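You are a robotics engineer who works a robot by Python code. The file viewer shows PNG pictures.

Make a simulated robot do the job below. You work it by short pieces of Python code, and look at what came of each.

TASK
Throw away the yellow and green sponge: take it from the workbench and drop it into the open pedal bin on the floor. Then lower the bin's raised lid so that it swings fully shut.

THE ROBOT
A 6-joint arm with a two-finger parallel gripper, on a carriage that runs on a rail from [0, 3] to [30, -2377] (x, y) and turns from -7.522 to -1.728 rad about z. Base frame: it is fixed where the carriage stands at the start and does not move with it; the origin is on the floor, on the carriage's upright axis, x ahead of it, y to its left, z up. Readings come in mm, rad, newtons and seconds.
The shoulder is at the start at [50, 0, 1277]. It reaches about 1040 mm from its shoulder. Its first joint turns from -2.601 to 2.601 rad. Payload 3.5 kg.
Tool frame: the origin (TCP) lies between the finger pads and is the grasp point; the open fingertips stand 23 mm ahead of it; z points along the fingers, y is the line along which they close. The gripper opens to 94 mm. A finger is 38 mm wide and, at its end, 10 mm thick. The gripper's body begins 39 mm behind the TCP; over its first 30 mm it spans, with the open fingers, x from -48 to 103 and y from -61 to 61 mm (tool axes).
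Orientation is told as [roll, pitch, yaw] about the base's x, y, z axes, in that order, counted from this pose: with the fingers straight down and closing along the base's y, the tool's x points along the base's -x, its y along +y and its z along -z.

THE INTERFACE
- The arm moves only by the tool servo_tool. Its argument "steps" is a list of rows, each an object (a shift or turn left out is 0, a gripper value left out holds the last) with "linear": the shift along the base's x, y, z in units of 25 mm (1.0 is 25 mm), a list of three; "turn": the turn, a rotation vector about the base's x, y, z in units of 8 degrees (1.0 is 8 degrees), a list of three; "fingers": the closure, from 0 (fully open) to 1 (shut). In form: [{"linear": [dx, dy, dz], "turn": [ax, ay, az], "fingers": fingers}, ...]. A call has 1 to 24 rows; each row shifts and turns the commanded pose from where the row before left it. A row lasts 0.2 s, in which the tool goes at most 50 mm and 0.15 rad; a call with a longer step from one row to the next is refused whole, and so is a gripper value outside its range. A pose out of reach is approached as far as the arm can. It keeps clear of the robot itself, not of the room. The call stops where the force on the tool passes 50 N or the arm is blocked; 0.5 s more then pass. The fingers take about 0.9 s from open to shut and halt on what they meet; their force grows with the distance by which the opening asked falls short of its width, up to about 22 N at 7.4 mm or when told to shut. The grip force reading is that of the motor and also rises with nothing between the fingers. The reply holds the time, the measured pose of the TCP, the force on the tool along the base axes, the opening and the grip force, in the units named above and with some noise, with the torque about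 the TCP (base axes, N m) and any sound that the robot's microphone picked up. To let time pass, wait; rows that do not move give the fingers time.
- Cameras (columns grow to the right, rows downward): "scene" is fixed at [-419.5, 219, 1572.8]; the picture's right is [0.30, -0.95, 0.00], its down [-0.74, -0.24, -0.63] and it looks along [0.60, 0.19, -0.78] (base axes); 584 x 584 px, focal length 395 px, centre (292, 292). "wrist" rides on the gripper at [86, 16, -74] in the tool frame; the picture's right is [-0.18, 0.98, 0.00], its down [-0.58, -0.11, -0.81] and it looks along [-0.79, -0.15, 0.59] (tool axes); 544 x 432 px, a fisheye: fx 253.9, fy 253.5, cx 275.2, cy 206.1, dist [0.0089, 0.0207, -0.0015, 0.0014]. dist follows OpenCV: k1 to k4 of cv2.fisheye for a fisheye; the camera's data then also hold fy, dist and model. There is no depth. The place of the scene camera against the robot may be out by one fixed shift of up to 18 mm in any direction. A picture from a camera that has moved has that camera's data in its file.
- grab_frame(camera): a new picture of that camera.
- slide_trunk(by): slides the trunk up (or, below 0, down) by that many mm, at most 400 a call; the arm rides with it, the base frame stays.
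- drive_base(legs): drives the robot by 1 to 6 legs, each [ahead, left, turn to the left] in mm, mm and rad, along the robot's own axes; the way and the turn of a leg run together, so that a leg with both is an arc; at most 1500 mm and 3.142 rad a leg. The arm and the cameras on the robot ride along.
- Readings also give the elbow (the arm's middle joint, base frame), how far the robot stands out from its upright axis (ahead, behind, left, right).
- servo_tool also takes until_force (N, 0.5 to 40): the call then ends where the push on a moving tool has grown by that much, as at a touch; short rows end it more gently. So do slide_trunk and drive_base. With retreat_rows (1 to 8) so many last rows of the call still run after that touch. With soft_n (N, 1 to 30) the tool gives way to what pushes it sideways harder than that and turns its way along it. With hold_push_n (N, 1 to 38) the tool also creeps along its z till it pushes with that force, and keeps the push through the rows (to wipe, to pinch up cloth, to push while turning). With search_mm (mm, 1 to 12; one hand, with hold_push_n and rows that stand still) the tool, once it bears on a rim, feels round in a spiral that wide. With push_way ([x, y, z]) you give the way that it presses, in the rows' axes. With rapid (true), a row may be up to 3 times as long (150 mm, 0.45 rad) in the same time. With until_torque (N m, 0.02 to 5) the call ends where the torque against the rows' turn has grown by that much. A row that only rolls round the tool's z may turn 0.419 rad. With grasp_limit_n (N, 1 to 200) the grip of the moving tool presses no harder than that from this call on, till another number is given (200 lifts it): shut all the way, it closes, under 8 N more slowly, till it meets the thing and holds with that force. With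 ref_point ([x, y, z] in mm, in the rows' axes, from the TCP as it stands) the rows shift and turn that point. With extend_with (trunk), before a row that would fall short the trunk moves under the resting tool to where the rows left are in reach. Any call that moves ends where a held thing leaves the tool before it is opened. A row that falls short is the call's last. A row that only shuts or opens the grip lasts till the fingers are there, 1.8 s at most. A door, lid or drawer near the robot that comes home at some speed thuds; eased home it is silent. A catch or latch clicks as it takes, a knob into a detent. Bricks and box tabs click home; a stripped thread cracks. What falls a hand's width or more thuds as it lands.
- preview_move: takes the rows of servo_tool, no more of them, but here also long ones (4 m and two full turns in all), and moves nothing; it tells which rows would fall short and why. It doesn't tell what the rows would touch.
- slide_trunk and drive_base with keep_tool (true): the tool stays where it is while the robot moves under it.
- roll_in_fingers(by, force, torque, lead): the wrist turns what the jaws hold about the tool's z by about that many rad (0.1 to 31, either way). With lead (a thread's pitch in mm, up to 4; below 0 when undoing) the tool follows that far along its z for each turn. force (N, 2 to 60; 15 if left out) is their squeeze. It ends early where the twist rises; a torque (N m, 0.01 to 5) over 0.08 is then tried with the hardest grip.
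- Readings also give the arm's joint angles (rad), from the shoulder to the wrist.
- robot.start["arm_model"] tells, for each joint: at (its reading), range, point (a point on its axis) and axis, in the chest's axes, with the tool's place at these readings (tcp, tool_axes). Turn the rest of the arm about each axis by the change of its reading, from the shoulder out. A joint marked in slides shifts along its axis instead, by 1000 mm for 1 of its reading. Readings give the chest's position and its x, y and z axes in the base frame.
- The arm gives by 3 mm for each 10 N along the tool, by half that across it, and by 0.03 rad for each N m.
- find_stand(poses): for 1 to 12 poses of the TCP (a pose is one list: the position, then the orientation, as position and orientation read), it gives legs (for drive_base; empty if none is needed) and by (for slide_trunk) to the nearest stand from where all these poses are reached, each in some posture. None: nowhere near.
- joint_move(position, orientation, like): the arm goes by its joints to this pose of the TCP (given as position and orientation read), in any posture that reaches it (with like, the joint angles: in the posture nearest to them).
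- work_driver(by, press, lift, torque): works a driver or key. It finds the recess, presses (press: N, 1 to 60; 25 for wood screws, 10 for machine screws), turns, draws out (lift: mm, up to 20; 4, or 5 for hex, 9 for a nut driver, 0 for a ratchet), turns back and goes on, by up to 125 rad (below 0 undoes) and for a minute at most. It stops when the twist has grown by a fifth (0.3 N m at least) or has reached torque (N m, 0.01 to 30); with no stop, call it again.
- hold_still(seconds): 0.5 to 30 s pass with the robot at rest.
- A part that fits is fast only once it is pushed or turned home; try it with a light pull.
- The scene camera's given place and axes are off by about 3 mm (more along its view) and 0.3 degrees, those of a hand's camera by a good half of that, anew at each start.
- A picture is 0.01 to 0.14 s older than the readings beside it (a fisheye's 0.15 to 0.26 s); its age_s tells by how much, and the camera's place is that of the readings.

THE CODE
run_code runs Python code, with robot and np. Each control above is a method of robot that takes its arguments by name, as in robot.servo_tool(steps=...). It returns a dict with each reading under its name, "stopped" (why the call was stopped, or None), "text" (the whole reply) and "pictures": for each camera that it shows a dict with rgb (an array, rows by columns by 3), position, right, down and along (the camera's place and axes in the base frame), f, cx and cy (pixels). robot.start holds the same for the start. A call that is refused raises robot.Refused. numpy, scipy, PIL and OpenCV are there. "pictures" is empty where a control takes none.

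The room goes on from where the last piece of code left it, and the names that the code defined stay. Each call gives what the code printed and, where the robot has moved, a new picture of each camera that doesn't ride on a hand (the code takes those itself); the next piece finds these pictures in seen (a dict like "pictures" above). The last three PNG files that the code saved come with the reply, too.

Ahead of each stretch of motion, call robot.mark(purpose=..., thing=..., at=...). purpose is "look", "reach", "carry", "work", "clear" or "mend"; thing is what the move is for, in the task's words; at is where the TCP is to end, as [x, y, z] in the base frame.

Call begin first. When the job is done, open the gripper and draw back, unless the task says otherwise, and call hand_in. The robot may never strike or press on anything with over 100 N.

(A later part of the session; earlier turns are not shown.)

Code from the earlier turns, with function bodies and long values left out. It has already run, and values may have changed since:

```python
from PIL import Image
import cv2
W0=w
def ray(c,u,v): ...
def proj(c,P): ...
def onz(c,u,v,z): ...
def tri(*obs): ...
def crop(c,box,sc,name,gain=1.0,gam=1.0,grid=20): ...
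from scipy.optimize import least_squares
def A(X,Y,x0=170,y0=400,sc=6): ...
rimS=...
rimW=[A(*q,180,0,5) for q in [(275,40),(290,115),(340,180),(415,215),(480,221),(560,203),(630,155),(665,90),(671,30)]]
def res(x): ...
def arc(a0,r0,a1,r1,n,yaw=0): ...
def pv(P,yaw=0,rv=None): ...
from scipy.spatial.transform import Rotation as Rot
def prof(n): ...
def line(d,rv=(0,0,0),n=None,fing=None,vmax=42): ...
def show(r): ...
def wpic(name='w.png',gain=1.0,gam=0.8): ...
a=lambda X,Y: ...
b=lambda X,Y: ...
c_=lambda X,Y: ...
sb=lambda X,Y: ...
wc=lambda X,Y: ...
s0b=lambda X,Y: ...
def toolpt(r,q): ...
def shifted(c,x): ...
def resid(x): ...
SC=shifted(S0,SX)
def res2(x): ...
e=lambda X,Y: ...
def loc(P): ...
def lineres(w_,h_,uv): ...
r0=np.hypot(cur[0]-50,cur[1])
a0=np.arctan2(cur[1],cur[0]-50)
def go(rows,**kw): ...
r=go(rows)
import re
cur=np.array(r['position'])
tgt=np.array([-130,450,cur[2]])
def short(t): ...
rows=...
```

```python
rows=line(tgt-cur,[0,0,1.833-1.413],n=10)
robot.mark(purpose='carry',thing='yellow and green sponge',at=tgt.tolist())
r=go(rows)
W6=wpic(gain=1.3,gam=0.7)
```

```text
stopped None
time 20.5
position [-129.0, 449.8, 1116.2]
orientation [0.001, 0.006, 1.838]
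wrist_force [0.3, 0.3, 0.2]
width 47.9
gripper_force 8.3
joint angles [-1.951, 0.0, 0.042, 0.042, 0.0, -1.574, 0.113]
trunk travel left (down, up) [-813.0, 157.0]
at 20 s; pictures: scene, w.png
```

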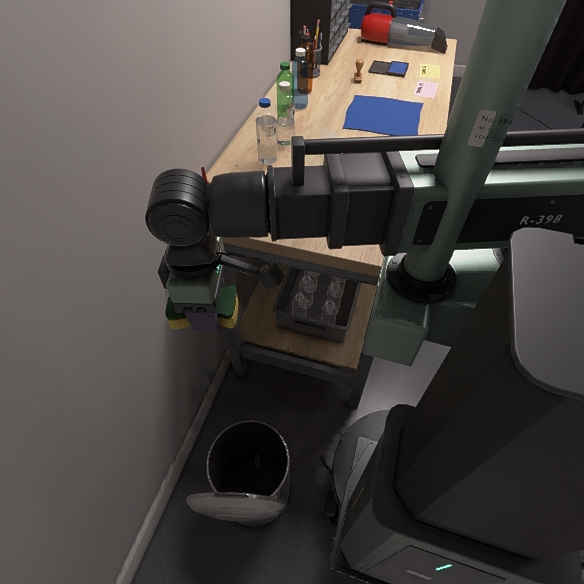

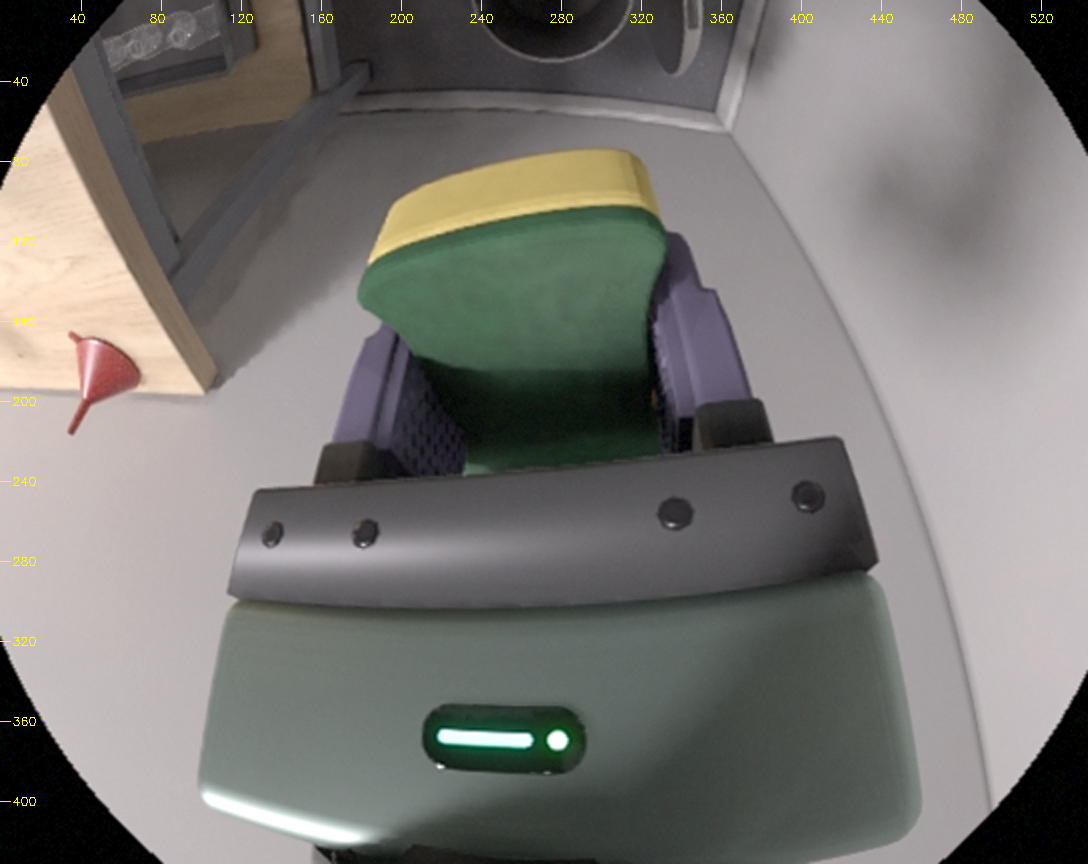

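```python
print('corner',onz(W6,358,63,0).round(),onz(W6,369,0,0).round())
robot.mark(purpose='carry',thing='yellow and green sponge',at=[-130,450,716])
r=robot.slide_trunk(by=-400); show(r)
W7=wpic(gain=1.3,gam=0.7)
crop(W7,(180,0,460,130),4,'b.png',gain=1.4,gam=0.7)
crop(W6,(200,0,400,80),5,'c.png',gain=1.4,gam=0.7)
```

```text
corner [-559.  769.    0.] [-532.  454.    0.]
stopped None
time 25.3
position [-129.4, 448.6, 715.0]
orientation [0.001, 0.006, 1.837]
wrist_force [0.1, 0.3, -1.0]
width 47.9
gripper_force 8.4
joint angles [-1.951, 0.0, 0.042, 0.042, 0.0, -1.574, 0.113]
trunk travel left (down, up) [-413.0, 557.0]
at 25 s; pictures: scene, w.png, b.png, c.png
```

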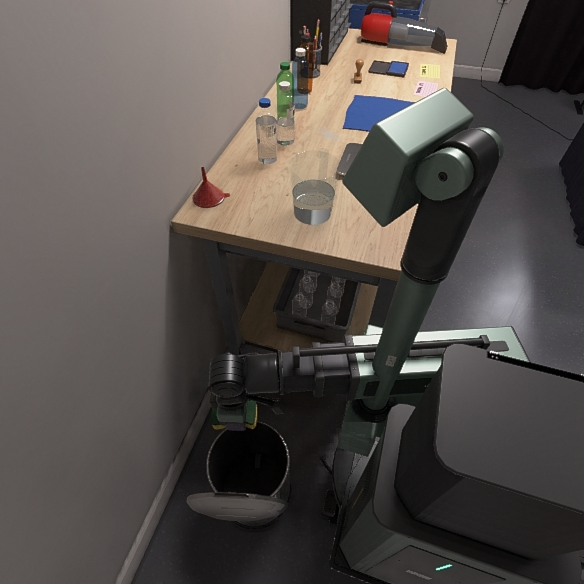

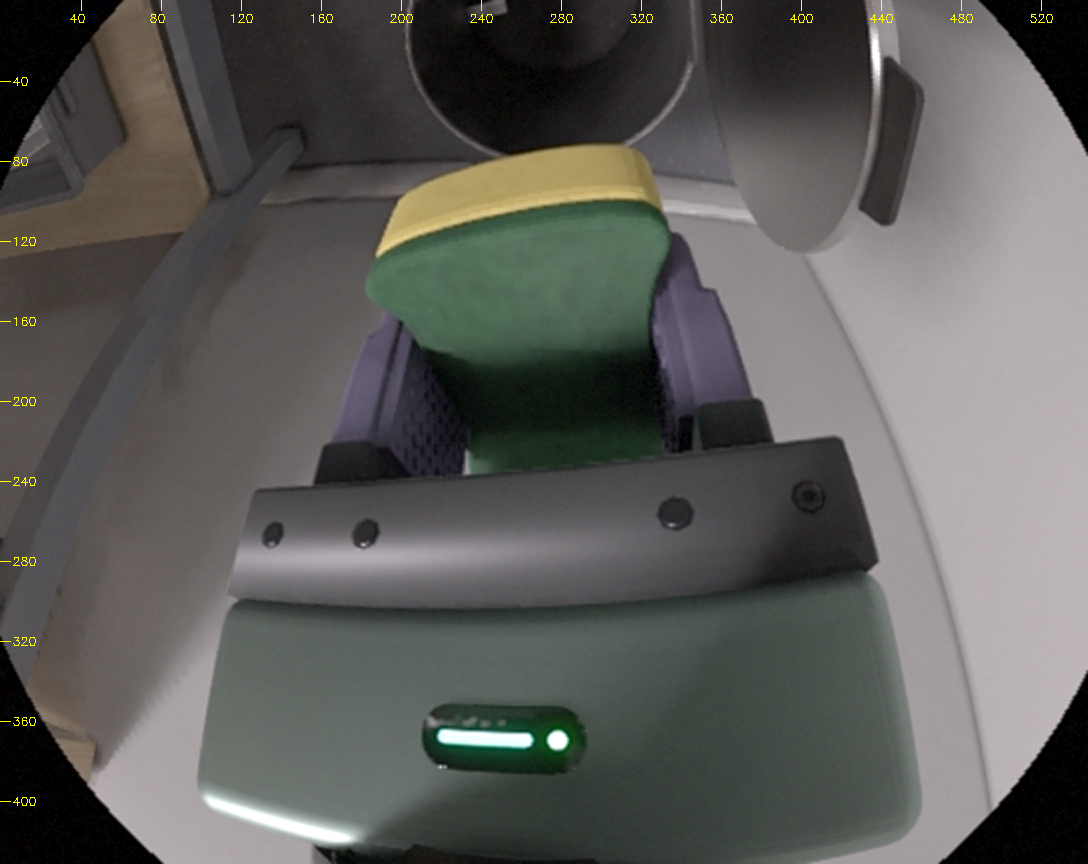

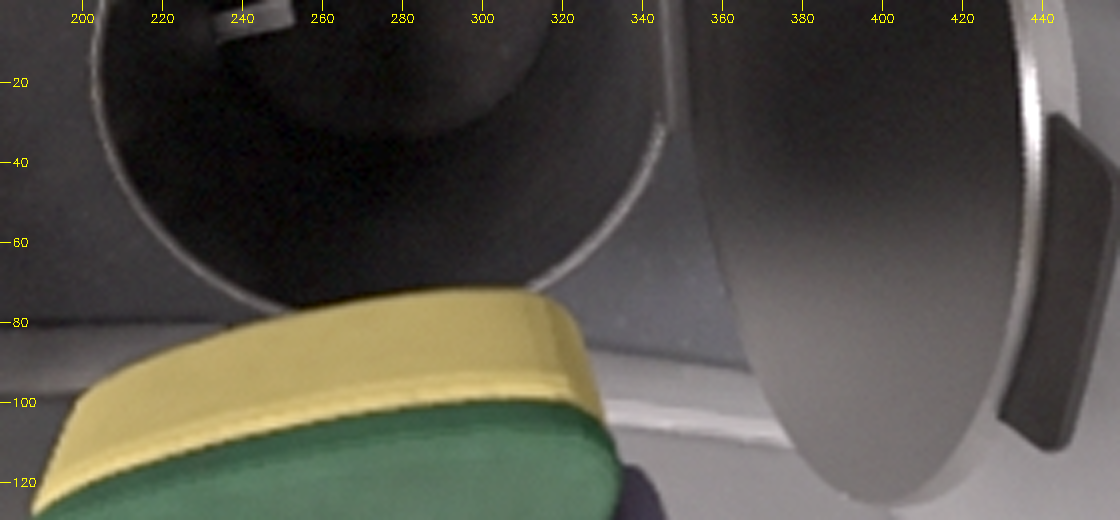

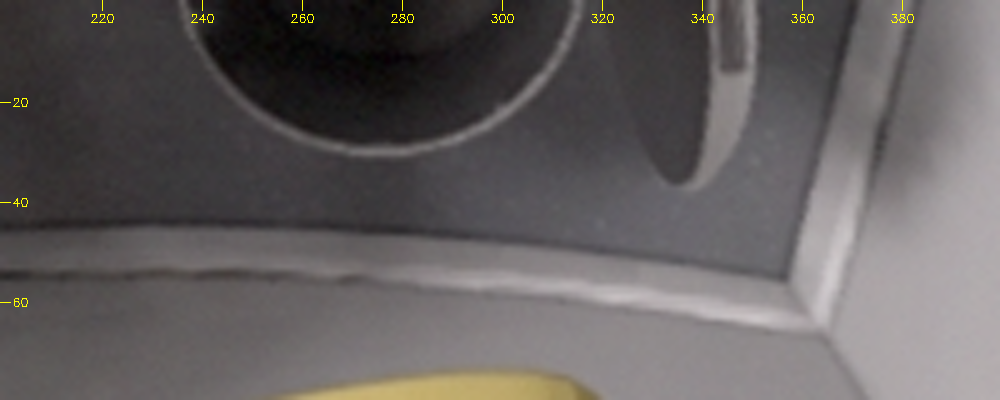

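```python
g7=lambda X,Y:A(X,Y,180,0,4); g6=lambda X,Y:A(X,Y,200,0,5)
rim7=[g7(*q) for q in [(99,20),(96,90),(110,165),(150,228),(210,280),(265,305),(545,280),(600,235),(640,180),(661,130)]]
rim6=[g6(*q) for q in [(186,10),(210,70),(270,122),(330,145),(385,151),(450,140),(510,107),(555,60),(578,10)]]
def res(x):
    out=[]
    for c,pts,wt in((SC,rimS,.5),(W0,rimW,.5),(W6,rim6,.6),(W7,rim7,1)):
        for u,v in pts:
            P=onz(c,u,v,x[2]); out.append(wt*(np.hypot(P[0]-x[0],P[1]-x[1])-x[3]))
    return out
f=least_squares(res,[-130,450,350,120]); print('rim',f.x.round(1), np.round(f.fun,1)); RIM=f.x
lid7=[g7(*q) for q in [(690,60),(700,160),(722,280),(760,390),(810,465),(875,503),(940,470),(990,385),(1015,280),(1023,170),(1015,40)]]
lid6=[g6(*q) for q in [(612,60),(630,125),(655,170),(680,185),(700,160),(709,100),(709,20)]]
lidS=[A(*q) for q in [(102,590),(125,570),(200,555),(280,551),(400,553),(500,561),(600,577),(680,603),(706,622)]]
def lidres(x):
    c0=x[:3]; az,op,R=x[3:6]
    fw=np.array([np.cos(az),np.sin(az),0]); up=np.array([0,0,1.])
    along=np.cos(op)*fw+np.sin(op)*up; n=np.sin(op)*fw-np.cos(op)*up; side=np.cross(up,fw)
    t=np.linspace(0,2*np.pi,720); pts3=c0+R*(np.outer(np.cos(t),along)+np.outer(np.sin(t),side))
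    out=[]
    for c,pts in((W7,lid7),(W6,lid6),(SC,lidS)):
        uv=np.array([proj(c,P) for P in pts3])
        for q in pts:
            D=uv-q; i=np.argmin((D**2).sum(1)); tt=uv[(i+1)%720]-uv[i-1]; tt/=np.linalg.norm(tt)+1e-9
            out.append(D[i,0]*tt[1]-D[i,1]*tt[0])
    return out
f=least_squares(lidres,[-265,425,480,0.26,1.6,122],x_scale=[1,1,1,.01,.01,1],diff_step=1e-4); print('lid',f.x.round(3),np.degrees(f.x[3:5]),np.round(f.fun,1)); LID=f.x
print('tab far top',tri((W7,*g7(1052,450)),(W6,*g6(722,72)),(SC,*A(272,560))))
print('tab near top',tri((W7,*g7(1112,172)),(SC,*A(462,566))))
print('tab near base',tri((W7,*g7(1048,118)),(SC,*A(464,566))))
```

```text
rim [-129.5  458.6  338.1  119.7] [-2.  -0.5  0.7  1.   1.8  2.4  2.6 -2.8 -2.6 -1.8 -0.4  0.3  0.7  1.5
  1.2  0.6 -1.5 -2.7 -2.9 -1.6 -1.3 -0.9 -1.3 -0.4 -1.7 -2.2 -2.  -1.5
 -1.1  0.2  1.3  1.3  1.3  3.6  3.1  2.3  0.3 -1.1 -0.9 -0.6  0. ]
lid [-2.61257e+02  4.24692e+02  4.61194e+02  2.69000e-01  1.63000e+00
  1.25982e+02] [15.41787738 93.40539481] [ 0.3 -0.  -0.8 -0.8  0.4  0.2 -0.3 -0.7 -0.1  0.3  0.1  0.1  0.   1.1
  2.   0.3  0.1 -0.1  1.3 -0.5  0.   0.2  0.4  0.5  0.2 -0.8  0. ]
tab far top (array([-281.4,  451.7,  606.5]), [2.5, 5.3, 3.3])
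tab near top (array([-265. ,  385.8,  607. ]), [1.2, 1.2])
tab near base (array([-261.2,  385.6,  585.6]), [1.9, 1.9])
at 25 s; pictures: none, as the robot has not moved
```

```python
robot.mark(purpose='carry',thing='yellow and green sponge',at=[-130,449,370])
r=robot.slide_trunk(by=-345); show(r)
W8=wpic(gain=1.5,gam=0.7)
```

```text
stopped None
time 29.6
position [-129.6, 449.9, 370.7]
orientation [0.001, 0.006, 1.838]
wrist_force [-1.1, -0.1, -0.2]
width 47.9
gripper_force 8.3
joint angles [-1.951, 0.0, 0.042, 0.042, 0.0, -1.574, 0.113]
trunk travel left (down, up) [-68.0, 902.0]
at 30 s; pictures: scene, w.png
```

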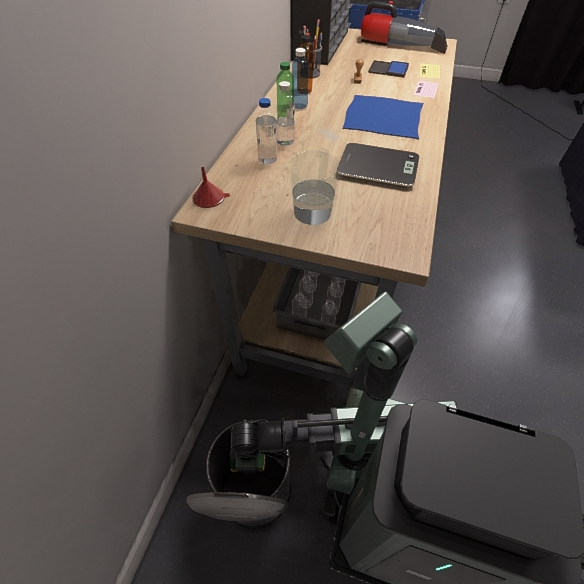

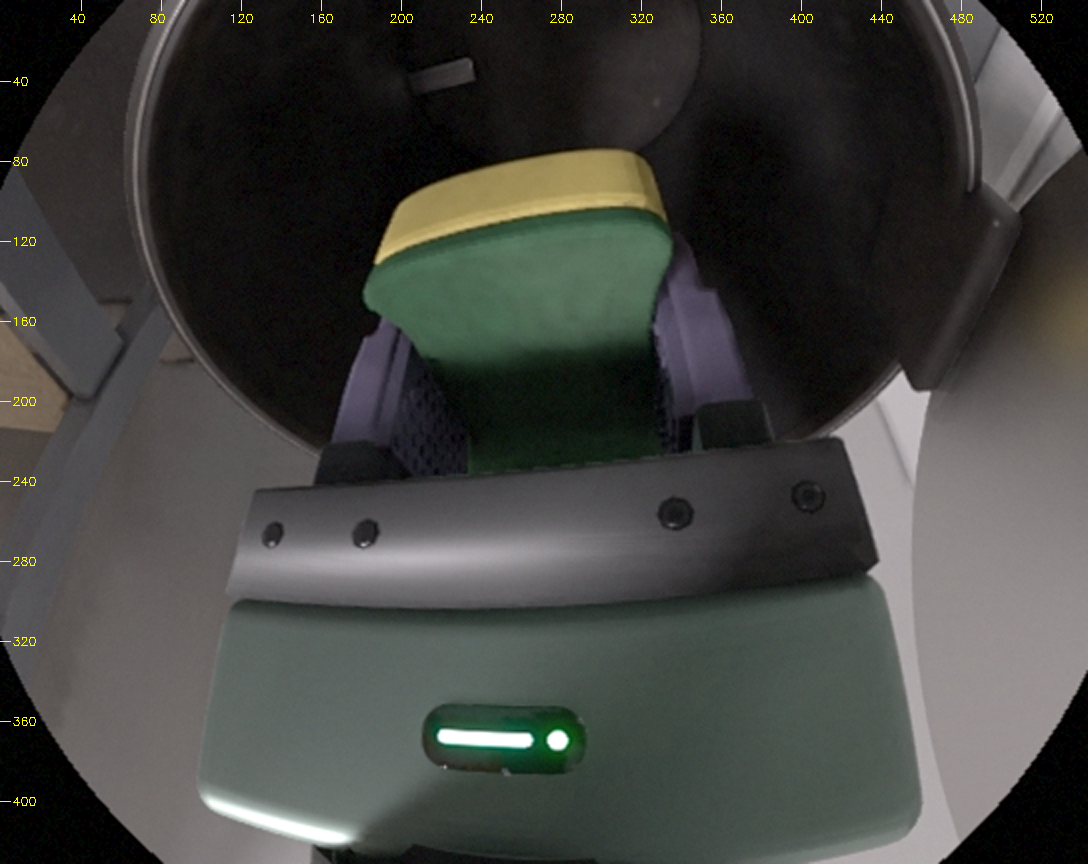

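```python
robot.mark(purpose='clear',thing='yellow and green sponge',at=[-130,450,370])
r=robot.servo_tool(steps=[{'fingers':0.0}]); print(r['text'])
W9=wpic(gain=1.5,gam=0.7)
```

```text
time: 30.6
position: [-129.6, 449.9, 371.0]
orientation: [0.001, 0.006, 1.838]
wrist_force: [0.0, 0.1, -0.9]
mean force: [0.09, 0.03, 0.02]
ft_torque: [0.0, 0.01, 0.0]
width: 93.9
gripper_force: 0.0
joint angles: [-1.951, 0.0, 0.042, 0.042, 0.0, -1.574, 0.113]
elbow: [-94.6, 356.1, 542.0]
joints allow a turn about the tool's z of: [2.793, -2.967]
trunk travel left (down, up): [-68.0, 902.0]
robot x, y, heading: [-2.5, -0.7, -0.001]
stands out: [218.0, 287.0, 501.0, 2589.0]
chest position: [0.6, 0.0, 543.2]
chest axes: [[1.0, 0.0, 0.0], [0.0, 1.0, 0.0], [0.0, 0.0, 1.0]]
heard: thud
at 31 s; pictures: scene, w.png
```

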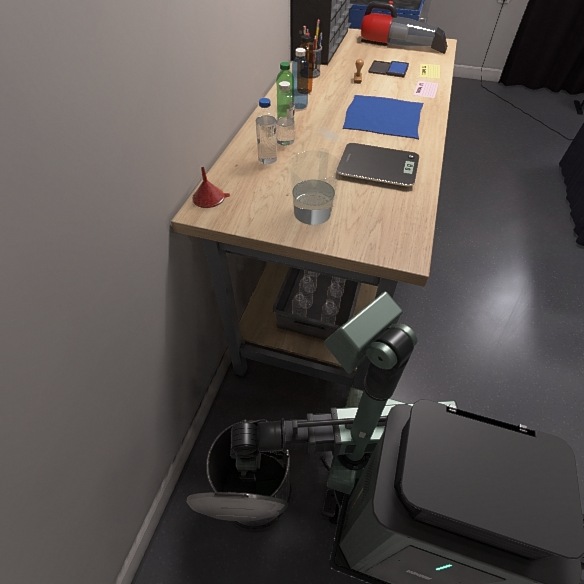

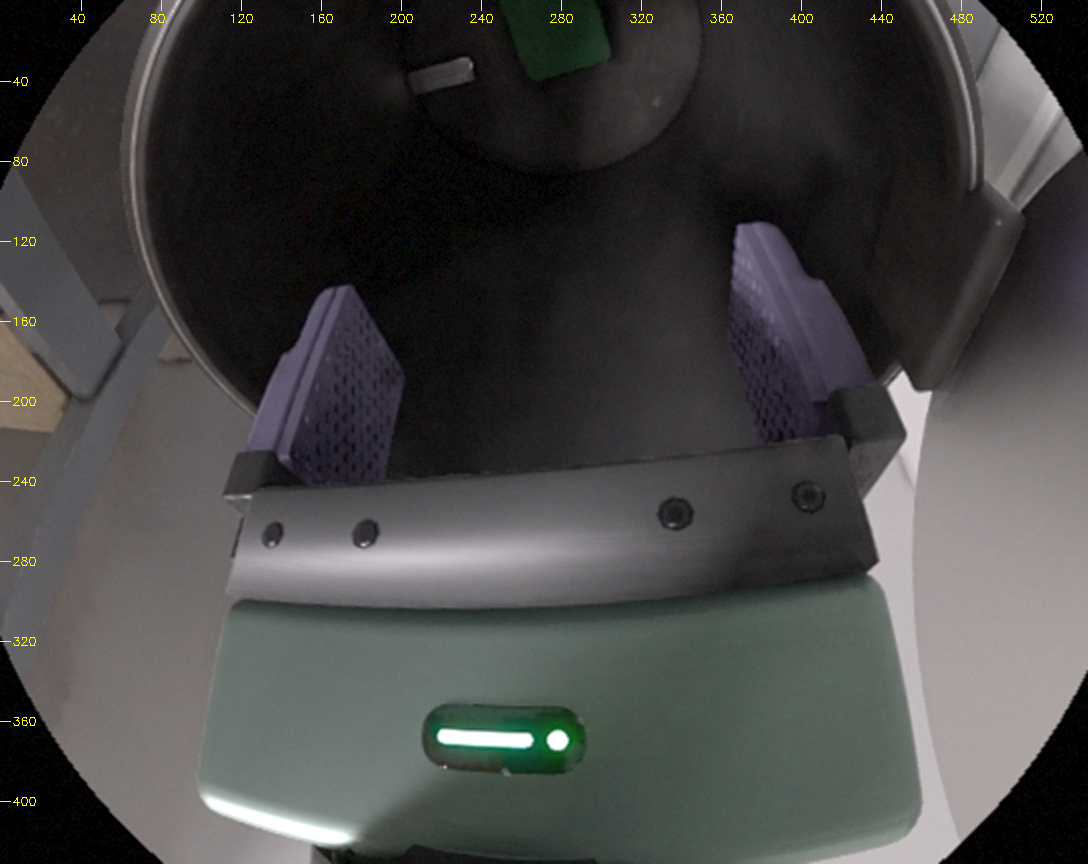

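```python
crop(W9,(400,0,544,300),4,'a.png',gain=2,gam=0.6)
crop(W9,(40,0,200,240),4,'b.png',gain=2,gam=0.6)
crop(W7,(400,0,480,130),8,'c.png',gain=1.5,gam=0.7,grid=10)
```

```text
at 31 s; pictures: a.png, b.png, c.png
```

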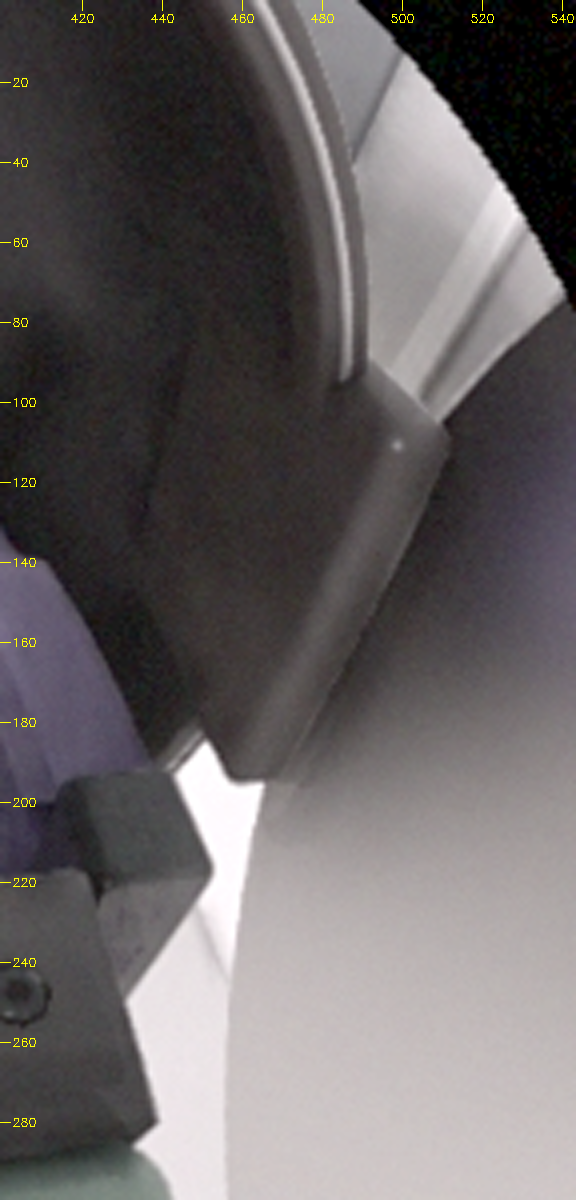

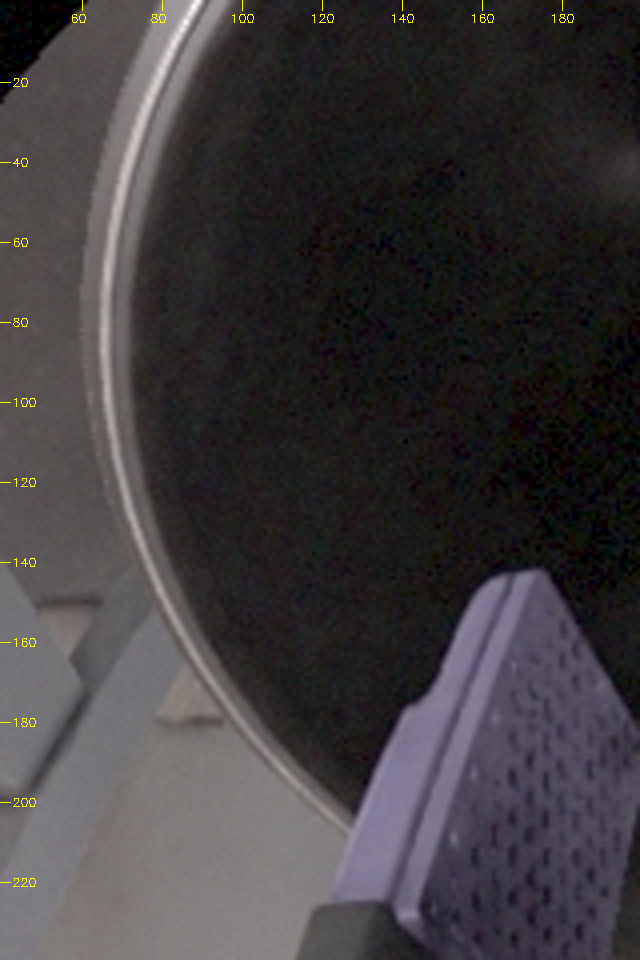

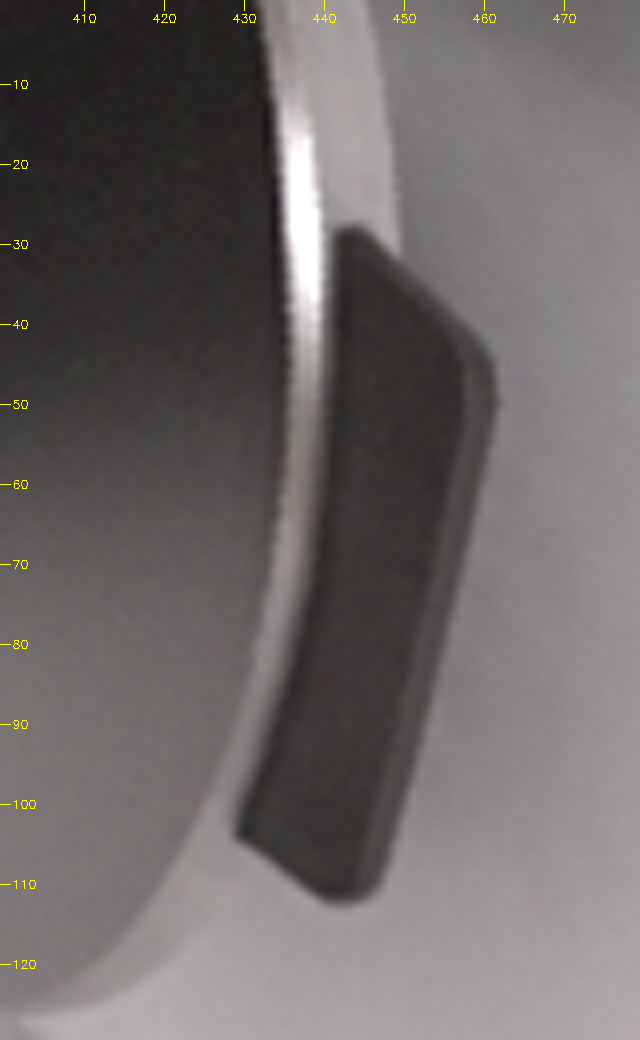

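```python
ha=lambda X,Y:A(X,Y,400,0,4); hb=lambda X,Y:A(X,Y,40,0,4); hc=lambda X,Y:A(X,Y,400,0,8)
rim9=[hb(*q) for q in [(197,10),(150,100),(118,200),(106,320),(116,450),(160,595),(230,715),(330,820)]]+[ha(*q) for q in [(262,10),(305,110),(335,220),(347,340),(185,752)]]
def res(x):
    out=[]
    for c,pts,wt in((SC,rimS,.3),(W0,rimW,.3),(W6,rim6,.4),(W7,rim7,.7),(W9,rim9,1.5)):
        for u,v in pts:
            P=onz(c,u,v,x[2]); out.append(wt*(np.hypot(P[0]-x[0],P[1]-x[1])-x[3]))
    return out
f=least_squares(res,[-130,450,350,120]); print('rim',f.x.round(1), np.round(f.fun,1)); RIM=f.x
lid9=[ha(*q) for q in [(565,300),(510,350),(447,417),(262,790),(243,890),(229,1000),(226,1100),(229,1190)]]
def lidres2(x):
    c0=x[:3]; az,op,R=x[3:6]
    fw=np.array([np.cos(az),np.sin(az),0]); up=np.array([0,0,1.])
    along=np.cos(op)*fw+np.sin(op)*up; side=np.cross(up,fw)
    t=np.linspace(0,2*np.pi,720); pts3=c0+R*(np.outer(np.cos(t),along)+np.outer(np.sin(t),side))
    out=[]
    for c,pts,wt in((W7,lid7,1),(W6,lid6,1),(SC,lidS,1),(W9,lid9,.6)):
        uv=np.array([proj(c,P) for P in pts3])
        for q in pts:
            D=uv-q; i=np.argmin((D**2).sum(1)); tt=uv[(i+1)%720]-uv[i-1]; tt/=np.linalg.norm(tt)+1e-9
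            out.append(wt*(D[i,0]*tt[1]-D[i,1]*tt[0]))
    return out
f=least_squares(lidres2,LID,x_scale=[1,1,1,.01,.01,1],diff_step=1e-4); print('lid',f.x.round(3),np.degrees(f.x[3:5]),np.round(f.fun,1)); LID=f.x
az=LID[3]; FW=np.array([np.cos(az),np.sin(az),0]); SD=np.array([-np.sin(az),np.cos(az),0]); UP=np.array([0,0,1.])
def binloc(P): d=np.array(P)-[RIM[0],RIM[1],0]; return np.array([d@FW,d@SD,d[2]]).round(1)
print('lid centre',binloc(LID[:3]))
def onside(c,uv,l):
    o,d=ray(c,*uv); t=(l-(o-[RIM[0],RIM[1],0])@SD)/(d@SD); return binloc(o+t*d)
for nm,obs in dict(far_top=[(W7,hc(358,905)),(W6,g6(722,72)),(SC,A(272,560))],far_base=[(W7,hc(236,832)),(W6,g6(722,72))],near_top=[(W7,hc(466,352)),(SC,A(462,563))],near_base=[(W7,hc(336,230)),(SC,A(464,566))]).items():
    P,e_=tri(*[(c,*uv) for c,uv in obs]); print(nm,binloc(P),e_)
print('hinge blk',[onside(W9,ha(*q),l) for q,l in [((400,445),-36),((250,775),36),((448,432),-36)]])
```

```text
rim [-129.5  456.7  348.1  117.8] [-1.6 -0.5  0.4  0.9  1.7  2.3  2.4 -2.1 -1.8 -1.1 -0.1  0.6  1.1  0.6
  0.1 -0.4 -1.5 -2.1 -1.8 -0.7 -0.2  0.3 -0.6  0.1 -0.6 -0.9 -0.8 -0.5
 -0.4  0.4  1.   0.5  0.5  2.1  1.6  1.  -0.4 -1.5 -1.3 -1.  -0.6 -0.6
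  0.   0.3 -0.3 -0.4  0.1  0.7  0.2  0.7  0.2  0.1  0.4 -0.6]
lid [-2.60834e+02  4.25452e+02  4.67514e+02  2.66000e-01  1.63400e+00
  1.21258e+02] [15.23389862 93.60904843] [-0.9 -0.9 -1.5 -1.4 -0.3 -0.2 -0.  -0.2  0.4  0.6  0.1 -0.1 -0.2  0.8
  1.4 -0.  -0.1 -0.1  2.8 -0.7 -0.5 -0.2  0.1  0.2  0.  -0.5  2.3 -0.2
  0.3  0.5  0.5  0.6  0.3  0.4  0.4]
lid centre [-135.     4.3  467.5]
far_top [-148.1   34.5  608.5] [2.8, 5.8, 3.6]
far_base [-145.6   37.   589.5] [1.7, 1.7]
near_top [-148.8  -32.8  608.7] [1.3, 1.3]
near_base [-145.8  -34.3  585.4] [2.2, 2.2]
hinge blk [array([-110.2,  -36. ,  363. ]), array([-121. ,   36. ,  355.4]), array([-120.8,  -36. ,  360. ])]
at 31 s; pictures: none, as the robot has not moved
```

```python
HS,HZ=-123.,345.
HP=np.array([RIM[0],RIM[1],HZ])+HS*FW+1.0*SD     # hinge midpoint
lidpoly=np.array([(2,4),(244,4),(244,7),(265,7),(265,11.5),(244,11.5),(244,18),(200,28),(123,35),(46,28),(2,18)],float)
def lidP(th):
    c,s=np.cos(th),np.sin(th); return lidpoly@np.array([[c,s],[-s,c]])
def handP(ws,h,al,w=94):
    d=np.array([-np.sin(al),-np.cos(al)]); u=np.array([-np.cos(al),np.sin(al)]); T=np.array([ws,h])+172*d
    f=lambda L:np.array([T+z*d+y*u for y,z in L])
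    a_=w/2
    return dict(up=f([(a_,23),(a_+10,23),(a_+14,-39),(a_,-39)]),lo=f([(-a_,23),(-a_-10,23),(-a_-14,-39),(-a_,-39)]),body=f([(-55,-39),(55,-39),(55,-110),(45,-217),(-45,-217),(-55,-110)]))
def pdist(Pa,Pb):
    best=1e9
    for X,Y in((Pa,Pb),(Pb,Pa)):
        Yc=Y.astype(np.float32).reshape(-1,1,2)
        for p_ in X: best=min(best,-cv2.pointPolygonTest(Yc,(float(p_[0]),float(p_[1])),True))
    return best
def clear(ws,h,al,th): return {k:round(pdist(v,lidP(th)),1) for k,v in handP(ws,h,al).items()}
def ws_from_up(su,al): return su+47*np.cos(al)+195*np.sin(al)
def ws_from_lo(sl,al): return sl-47*np.cos(al)+195*np.sin(al)
from scipy.interpolate import PchipInterpolator as PI
H1=320.; D=np.radians
ws0=(np.array(r['position'])-HP)@FW
kt=[0,.3,.55,.75,1]; 
al_=PI(kt,D([0,27,52,63,64]))
ws_=PI(kt,[ws0,158,198,190,ws_from_up(-41,D(64))])
for t in np.linspace(0,1,15):
    hp=handP(ws_(t),H1,al_(t)); print(round(t,2),round(float(ws_(t))),round(np.degrees(al_(t))),hp['up'][0].round(),hp['lo'][0].round(),clear(ws_(t),H1,al_(t),D(93.6)))
def draw(states,name):
    im=np.full((900,1200,3),255,np.uint8); tr=lambda P:(np.array(P)*[1.8,-1.8]+[200,800]).astype(np.int32)
    cv2.polylines(im,[tr([(2,3),(244,3),(244,-50),(2,-50)])],True,(0,0,0),2)
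    for i,(ws,h,al,th) in enumerate(states):
        col=tuple(int(v) for v in cv2.applyColorMap(np.uint8([[255*i/max(1,len(states)-1)]]),cv2.COLORMAP_JET)[0,0])
        cv2.polylines(im,[tr(v) for v in handP(ws,h,al).values()]+[tr(lidP(th))],True,col,1)
    Image.fromarray(im).save(name)
draw([(float(ws_(t)),H1,float(al_(t)),D(93.6)) for t in np.linspace(0,1,6)],'a.png')
```

```text
0.0 121 0 [ 74. 125.] [168. 125.] {'up': 75.7, 'lo': 179.6, 'body': 81.7}
0.07 129 6 [ 61. 131.] [155. 121.] {'up': 63.5, 'lo': 166.0, 'body': 76.0}
0.14 137 12 [ 49. 140.] [141. 119.] {'up': 52.4, 'lo': 152.3, 'body': 71.4}
0.21 146 19 [ 39. 151.] [127. 120.] {'up': 42.7, 'lo': 138.7, 'body': 68.3}
0.29 156 26 [ 29. 165.] [114. 124.] {'up': 34.8, 'lo': 125.5, 'body': 66.8}
0.36 168 33 [ 23. 182.] [102. 131.] {'up': 30.1, 'lo': 113.8, 'body': 68.6}
0.43 183 41 [ 20. 203.] [ 92. 141.] {'up': 29.9, 'lo': 104.4, 'body': 74.9}
0.5 195 48 [ 19. 224.] [ 82. 154.] {'up': 30.6, 'lo': 95.3, 'body': 83.4}
0.57 198 54 [ 13. 242.] [ 69. 166.] {'up': 27.3, 'lo': 83.3, 'body': 84.5}
0.64 196 59 [  5. 259.] [ 54. 178.] {'up': 23.5, 'lo': 69.0, 'body': 84.3}
0.71 192 62 [ -2. 271.] [ 41. 188.] {'up': 22.0, 'lo': 57.1, 'body': 84.0}
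0.79 187 63 [ -8. 274.] [ 34. 190.] {'up': 18.7, 'lo': 50.2, 'body': 80.6}
0.86 179 64 [-16. 276.] [ 25. 191.] {'up': 13.6, 'lo': 41.2, 'body': 73.6}
0.93 168 64 [-28. 276.] [ 14. 192.] {'up': 12.7, 'lo': 29.7, 'body': 63.8}
1.0 155 64 [-41. 277.] [  0. 192.] {'up': 17.3, 'lo': 16.3, 'body': 52.0}
at 31 s; pictures: a.png
```

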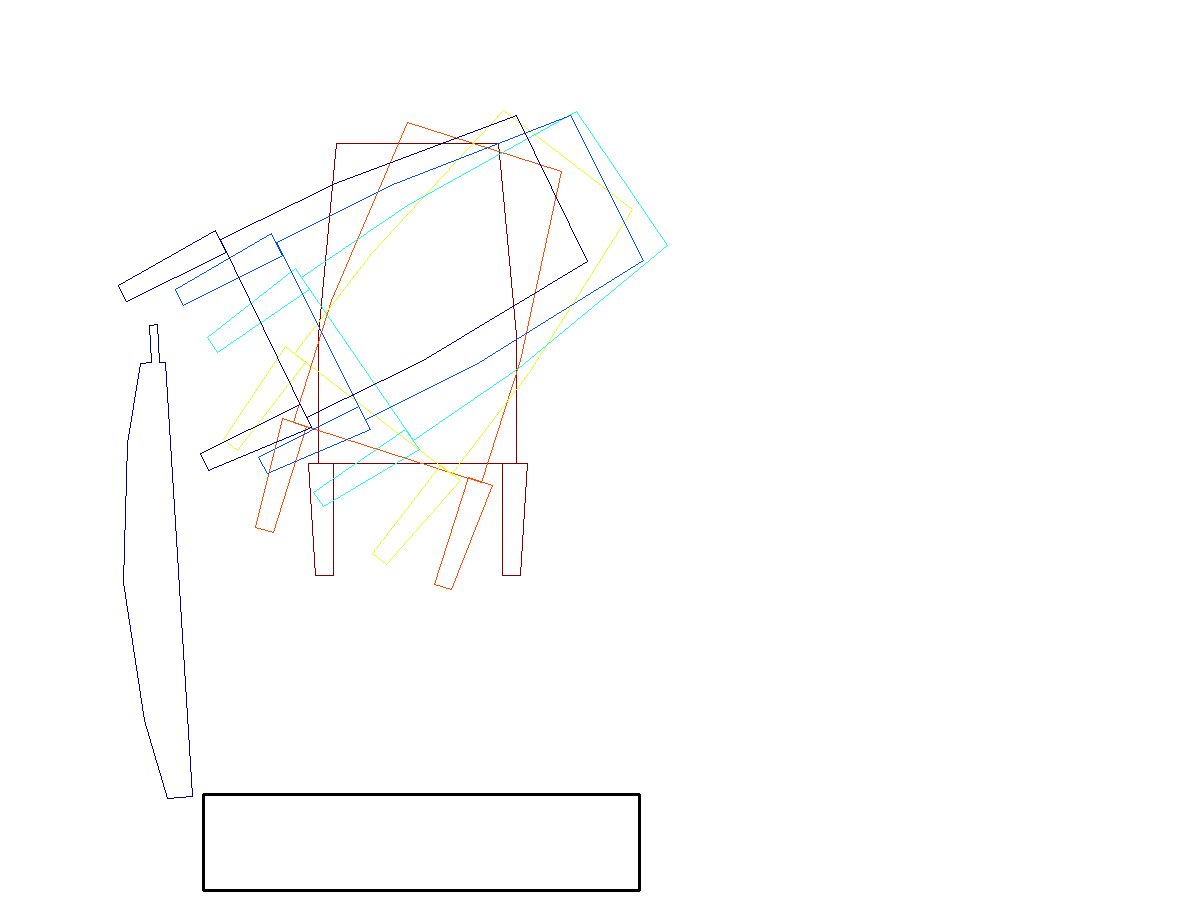

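```python
R0=Rot.from_euler('z',az+np.pi/2)
def Rof(r): return Rot.from_euler('xyz',r['orientation'])
def wrist_of(r): return np.array(r['position'])+172*Rof(r).apply([0,0,1.])
def mkrows(r,samples,dz=0.,lat=0.,blend=6):
    """samples: (wrist s, tilt); the wrist centre keeps its height"""
    Rp=Rof(r); Pp=np.array(r['position'],float); W=wrist_of(r); l0=(W-HP)@SD; rows=[]
    for i,(ws,al) in enumerate(samples):
        k=min(1,(i+1)/blend); Rn=Rot.from_rotvec(SD*al)*R0
        Wn=HP+ws*FW+(l0+(lat-l0)*k)*SD; Wn[2]=W[2]+dz
        Pn=Wn-172*Rn.apply([0,0,1.])
        rows.append({'linear':((Pn-Pp)/25).tolist(),'turn':(np.degrees((Rn*Rp.inv()).as_rotvec())/8).tolist()}); Pp,Rp=Pn,Rn
    return rows,Pp
def state(r):
    W=wrist_of(r); d=Rof(r).apply([0,0,-1.]); return round((W-HP)@FW,1),round((W-HP)@SD,1),round(W[2]-HZ,1),round(np.degrees(np.arctan2(-d@FW,-d[2])),1)
print(state(r))
tt=prof(14)[1:]
A1=[(float(ws_(t)),float(al_(t))) for t in tt]
rows,Pe=mkrows(r,A1); print(Pe, max(np.linalg.norm(x['turn'])*8 for x in rows), max(np.linalg.norm(x['linear'])*25 for x in rows))
print(robot.preview_move(steps=rows)['text'])
more=[(165,D(57))]+[(w_,D(57)) for w_ in np.linspace(200,460,8)]
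rows2,_=mkrows(r,A1+more); print(robot.preview_move(steps=rows2)['text'])
```

```text
(np.float64(121.3), np.float64(-6.5), np.float64(198.0), np.float64(0.1))
[-248.15694848  425.43302602  467.59698076] 9.63012297730121 20.119941043862763
every row is in reach
would fall short: row 20, 21, 22, 23 (row 20: the arm would meet the robot's body; short by 13.0 mm and 0.0 rad; no clear posture reaches the last pose from here; with extend_with the robot looks for a place from which the rows are in reach)
at 31 s; pictures: scene
```

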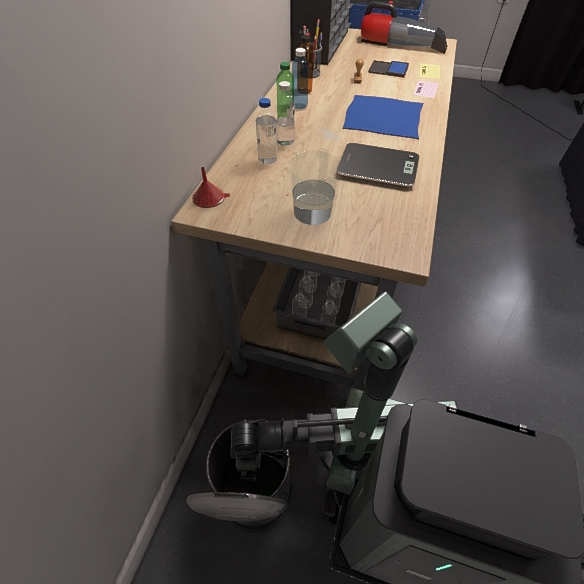

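```python
def short(t): return 'ok' if 'every row' in t else t[17:130]
for al in (0,30,45,57):
    wsL=np.arange(300,480,10.)
    S=[(ws0+(300-ws0)*k/6,D(al)*k/6) for k in range(1,7)]+[(w_,D(al)) for w_ in wsL]
    rows2,_=mkrows(r,S); t=robot.preview_move(steps=rows2)['text']
    m=re.search(r'row (\d+)',t) if 'every' not in t else None
    print(al, 'ok' if m is None else ('first bad ws',S[int(m.group(1))-1][0],t[t.find('('):t.find('(')+70]))
for ws in (350,400,450):
  for dz in (100,200):
    for al in (0,57):
        Rn=Rot.from_rotvec(SD*D(al))*R0; Wn=HP+ws*FW; Wn[2]=wrist_of(r)[2]+dz; Pn=Wn-172*Rn.apply([0,0,1.])
        print(ws,dz,al,robot.find_stand(poses=[[*Pn,*Rn.as_euler('xyz')]])['text'].replace('\n',' '))
```

```text
0 ok
30 ok
45 ('first bad ws', np.float64(360.0), "(row 13: the arm would meet the robot's body; short by 9.0 mm and 0.0 ")
57 ('first bad ws', np.float64(340.0), "(row 11: the arm would meet the robot's body; short by 5.0 mm and 0.0 ")
350 100 0 legs: [] by: 100.0
350 100 57 legs: None by: None
350 200 0 legs: [] by: 200.0
350 200 57 legs: None by: None
400 100 0 legs: [] by: 100.0
400 100 57 legs: None by: None
400 200 0 legs: [] by: 200.0
400 200 57 legs: None by: None
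450 100 0 legs: [] by: 100.0
450 100 57 legs: None by: None
450 200 0 legs: [] by: 200.0
450 200 57 legs: None by: None
at 31 s; pictures: scene
```

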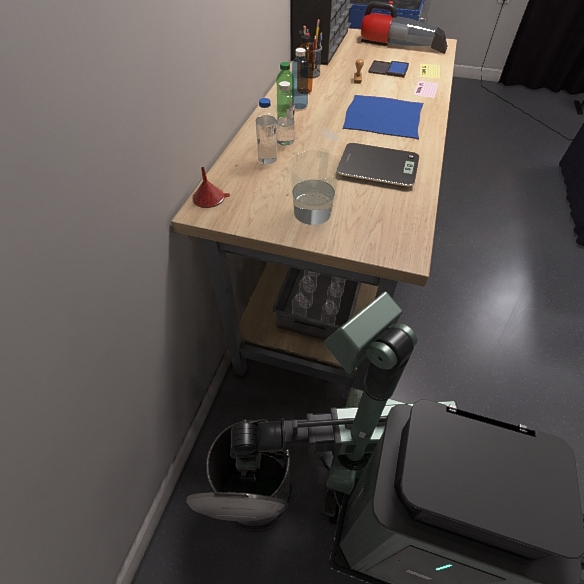

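```python
def mkrows(r,samples,dz=0.,blend=6):
    """samples: (wrist s, tilt, yaw offset); the wrist centre keeps its height, the finger tips stay on the lid's centre line"""
    Rp=Rof(r); Pp=np.array(r['position'],float); W=wrist_of(r); rows=[]
    l0=((Pp-10*Rp.apply([0,0,1.]))-HP)@SD
    for i,sm in enumerate(samples):
        ws,al=sm[:2]; ga=sm[2] if len(sm)>2 else 0.
        k=min(1,(i+1)/min(blend,len(samples))); Rn=Rot.from_euler('z',ga)*Rot.from_rotvec(SD*al)*R0; zz=Rn.apply([0,0,1.])
        Wn=HP+ws*FW+(l0*(1-k)+182*(zz@SD))*SD; Wn[2]=W[2]+dz
        Pn=Wn-172*zz
        rows.append({'linear':((Pn-Pp)/25).tolist(),'turn':(np.degrees((Rn*Rp.inv()).as_rotvec())/8).tolist()}); Pp,Rp=Pn,Rn
    return rows,Pp
for ga in (0,-4,-8,-12):
    wsL=np.arange(300,480,10.)
    S=[(ws0+(300-ws0)*k/6,D(57)*k/6,D(ga)*k/6) for k in range(1,7)]+[(w_,D(57),D(ga)) for w_ in wsL]
    rows2,_=mkrows(r,S); t=robot.preview_move(steps=rows2)['text']
    m=re.search(r'row (\d+)',t) if 'every' not in t else None
    print(ga, 'ok' if m is None else ('first bad ws',S[int(m.group(1))-1][0]))
rimP=np.array([(238,3),(244,3),(244,-200),(238,-200)],float)
def settle(ws,h,al,th):
    hp=handP(ws,h,al)
    for _ in range(200):   # pushed by the upper finger
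        if pdist(hp['up'],lidP(th))<0: th-=D(.25)
        else: break
    while th>0 and th<D(83):
        t2=th-D(.25)
        if min(pdist(v,lidP(t2)) for v in hp.values())<0 : break
        th=t2
    return max(th,0)
def sim(path,th,every=3):
    st=[]
    for i,(ws,h,al) in enumerate(path):
        th=settle(ws,h,al,th); st.append((ws,h,al,th))
        if i%every==0 or i==len(path)-1:
            hp=handP(ws,h,al); d=np.array([-np.sin(al),-np.cos(al)]); tab=lidP(th)[3]
            print('ws %.0f h %.0f al %.0f th %.1f'%(ws,h,np.degrees(al),np.degrees(th)),'tip',hp['lo'][0].round(),'depth %.0f'%((hp['lo'][0]-tab)@d),clear(ws,h,al,th),'rim %.0f'%pdist(hp['lo'],rimP))
    return st
seg=lambda a_,b_,n:[tuple(np.array(a_)+(np.array(b_)-a_)*k/n) for k in range(1,n+1)]
p0=(155,320,D(64));p1=(152,320,D(57));p2=(200,320,D(50));p3=(318,320,D(55));p4=(318,245,D(55));p5=(362,245,D(55));p6=(362,150,D(55));p7=(365,150,D(48));p8=(400,150,D(48))
st=sim(seg(p0,p1,3)+seg(p1,p2,12)+seg(p2,p3,18),D(93.6));print('B')
st+=sim(seg(p3,p4,12),st[-1][3]);print('C')
st+=sim(seg(p4,p5,9),st[-1][3]);print('D')
st+=sim(seg(p5,p6,15),st[-1][3])
draw(st[::8]+[st[-1]],'a.png')
```

```text
0 ('first bad ws', np.float64(340.0))
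-4 ('first bad ws', np.float64(380.0))
-8 ('first bad ws', np.float64(410.0))
-12 ('first bad ws', np.float64(450.0))
ws 154 h 320 al 62 th 93.6 tip [  5. 186.] depth 12 {'up': 10.1, 'lo': 20.3, 'body': 49.9} rim 264
ws 156 h 320 al 56 th 89.9 tip [ 20. 173.] depth 29 {'up': 0.5, 'lo': 23.1, 'body': 32.6} rim 250
ws 168 h 320 al 55 th 85.4 tip [ 36. 169.] depth 38 {'up': 0.5, 'lo': 26.3, 'body': 24.2} rim 238
ws 180 h 320 al 53 th 75.6 tip [ 53. 165.] depth 61 {'up': 19.7, 'lo': 14.1, 'body': 0.6} rim 227
ws 192 h 320 al 51 th 72.4 tip [ 70. 161.] depth 62 {'up': 20.0, 'lo': 21.4, 'body': 0.1} rim 216
ws 207 h 320 al 50 th 68.1 tip [ 87. 159.] depth 61 {'up': 25.1, 'lo': 25.0, 'body': 0.5} rim 205
ws 226 h 320 al 51 th 60.6 tip [104. 161.] depth 62 {'up': 45.3, 'lo': 15.5, 'body': 0.4} rim 196
ws 246 h 320 al 52 th 52.4 tip [121. 163.] depth 59 {'up': 69.7, 'lo': 0.6, 'body': 2.8} rim 188
ws 266 h 320 al 53 th 48.9 tip [139. 165.] depth 48 {'up': 73.8, 'lo': 0.1, 'body': 13.9} rim 180
ws 285 h 320 al 54 th 45.9 tip [156. 166.] depth 36 {'up': 76.6, 'lo': 0.1, 'body': 26.2} rim 173
ws 305 h 320 al 54 th 43.4 tip [174. 168.] depth 22 {'up': 78.8, 'lo': 0.7, 'body': 39.5} rim 168
ws 318 h 320 al 55 th 41.1 tip [185. 170.] depth 14 {'up': 83.3, 'lo': 0.9, 'body': 48.3} rim 165
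B
ws 318 h 314 al 55 th 39.9 tip [185. 163.] depth 18 {'up': 82.8, 'lo': 0.2, 'body': 44.0} rim 159
ws 318 h 295 al 55 th 37.1 tip [185. 145.] depth 30 {'up': 76.4, 'lo': 0.4, 'body': 32.1} rim 142
ws 318 h 276 al 55 th 33.4 tip [185. 126.] depth 41 {'up': 72.3, 'lo': 0.1, 'body': 20.7} rim 124
ws 318 h 258 al 55 th 29.9 tip [185. 107.] depth 51 {'up': 66.6, 'lo': 0.5, 'body': 10.2} rim 107
ws 318 h 245 al 55 th 27.4 tip [185.  95.] depth 58 {'up': 63.5, 'lo': 0.2, 'body': 3.8} rim 96
C
ws 323 h 245 al 55 th 26.9 tip [190.  95.] depth 53 {'up': 63.3, 'lo': 0.9, 'body': 8.1} rim 94
ws 338 h 245 al 55 th 24.9 tip [205.  95.] depth 40 {'up': 65.0, 'lo': 0.1, 'body': 21.2} rim 88
ws 352 h 245 al 55 th 23.1 tip [219.  95.] depth 27 {'up': 67.7, 'lo': 0.5, 'body': 34.4} rim 84
ws 362 h 245 al 55 th 21.9 tip [229.  95.] depth 18 {'up': 70.3, 'lo': 0.5, 'body': 43.4} rim 84
D
ws 362 h 239 al 55 th 20.6 tip [229.  88.] depth 20 {'up': 68.4, 'lo': 0.0, 'body': 40.9} rim 77
ws 362 h 220 al 55 th 17.4 tip [229.  69.] depth 27 {'up': 60.4, 'lo': 1.0, 'body': 33.5} rim 58
ws 362 h 201 al 55 th 13.6 tip [229.  50.] depth 33 {'up': 54.3, 'lo': 0.1, 'body': 27.7} rim 39
ws 362 h 182 al 55 th 10.1 tip [229.  31.] depth 38 {'up': 46.9, 'lo': 0.6, 'body': 22.5} rim 20
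ws 362 h 163 al 55 th 6.4 tip [229.  12.] depth 41 {'up': 39.8, 'lo': 0.5, 'body': 18.8} rim 3
ws 362 h 150 al 55 th 3.9 tip [229.  -0.] depth 43 {'up': 34.8, 'lo': 0.7, 'body': 16.8} rim -5
at 31 s; pictures: scene, a.png
```

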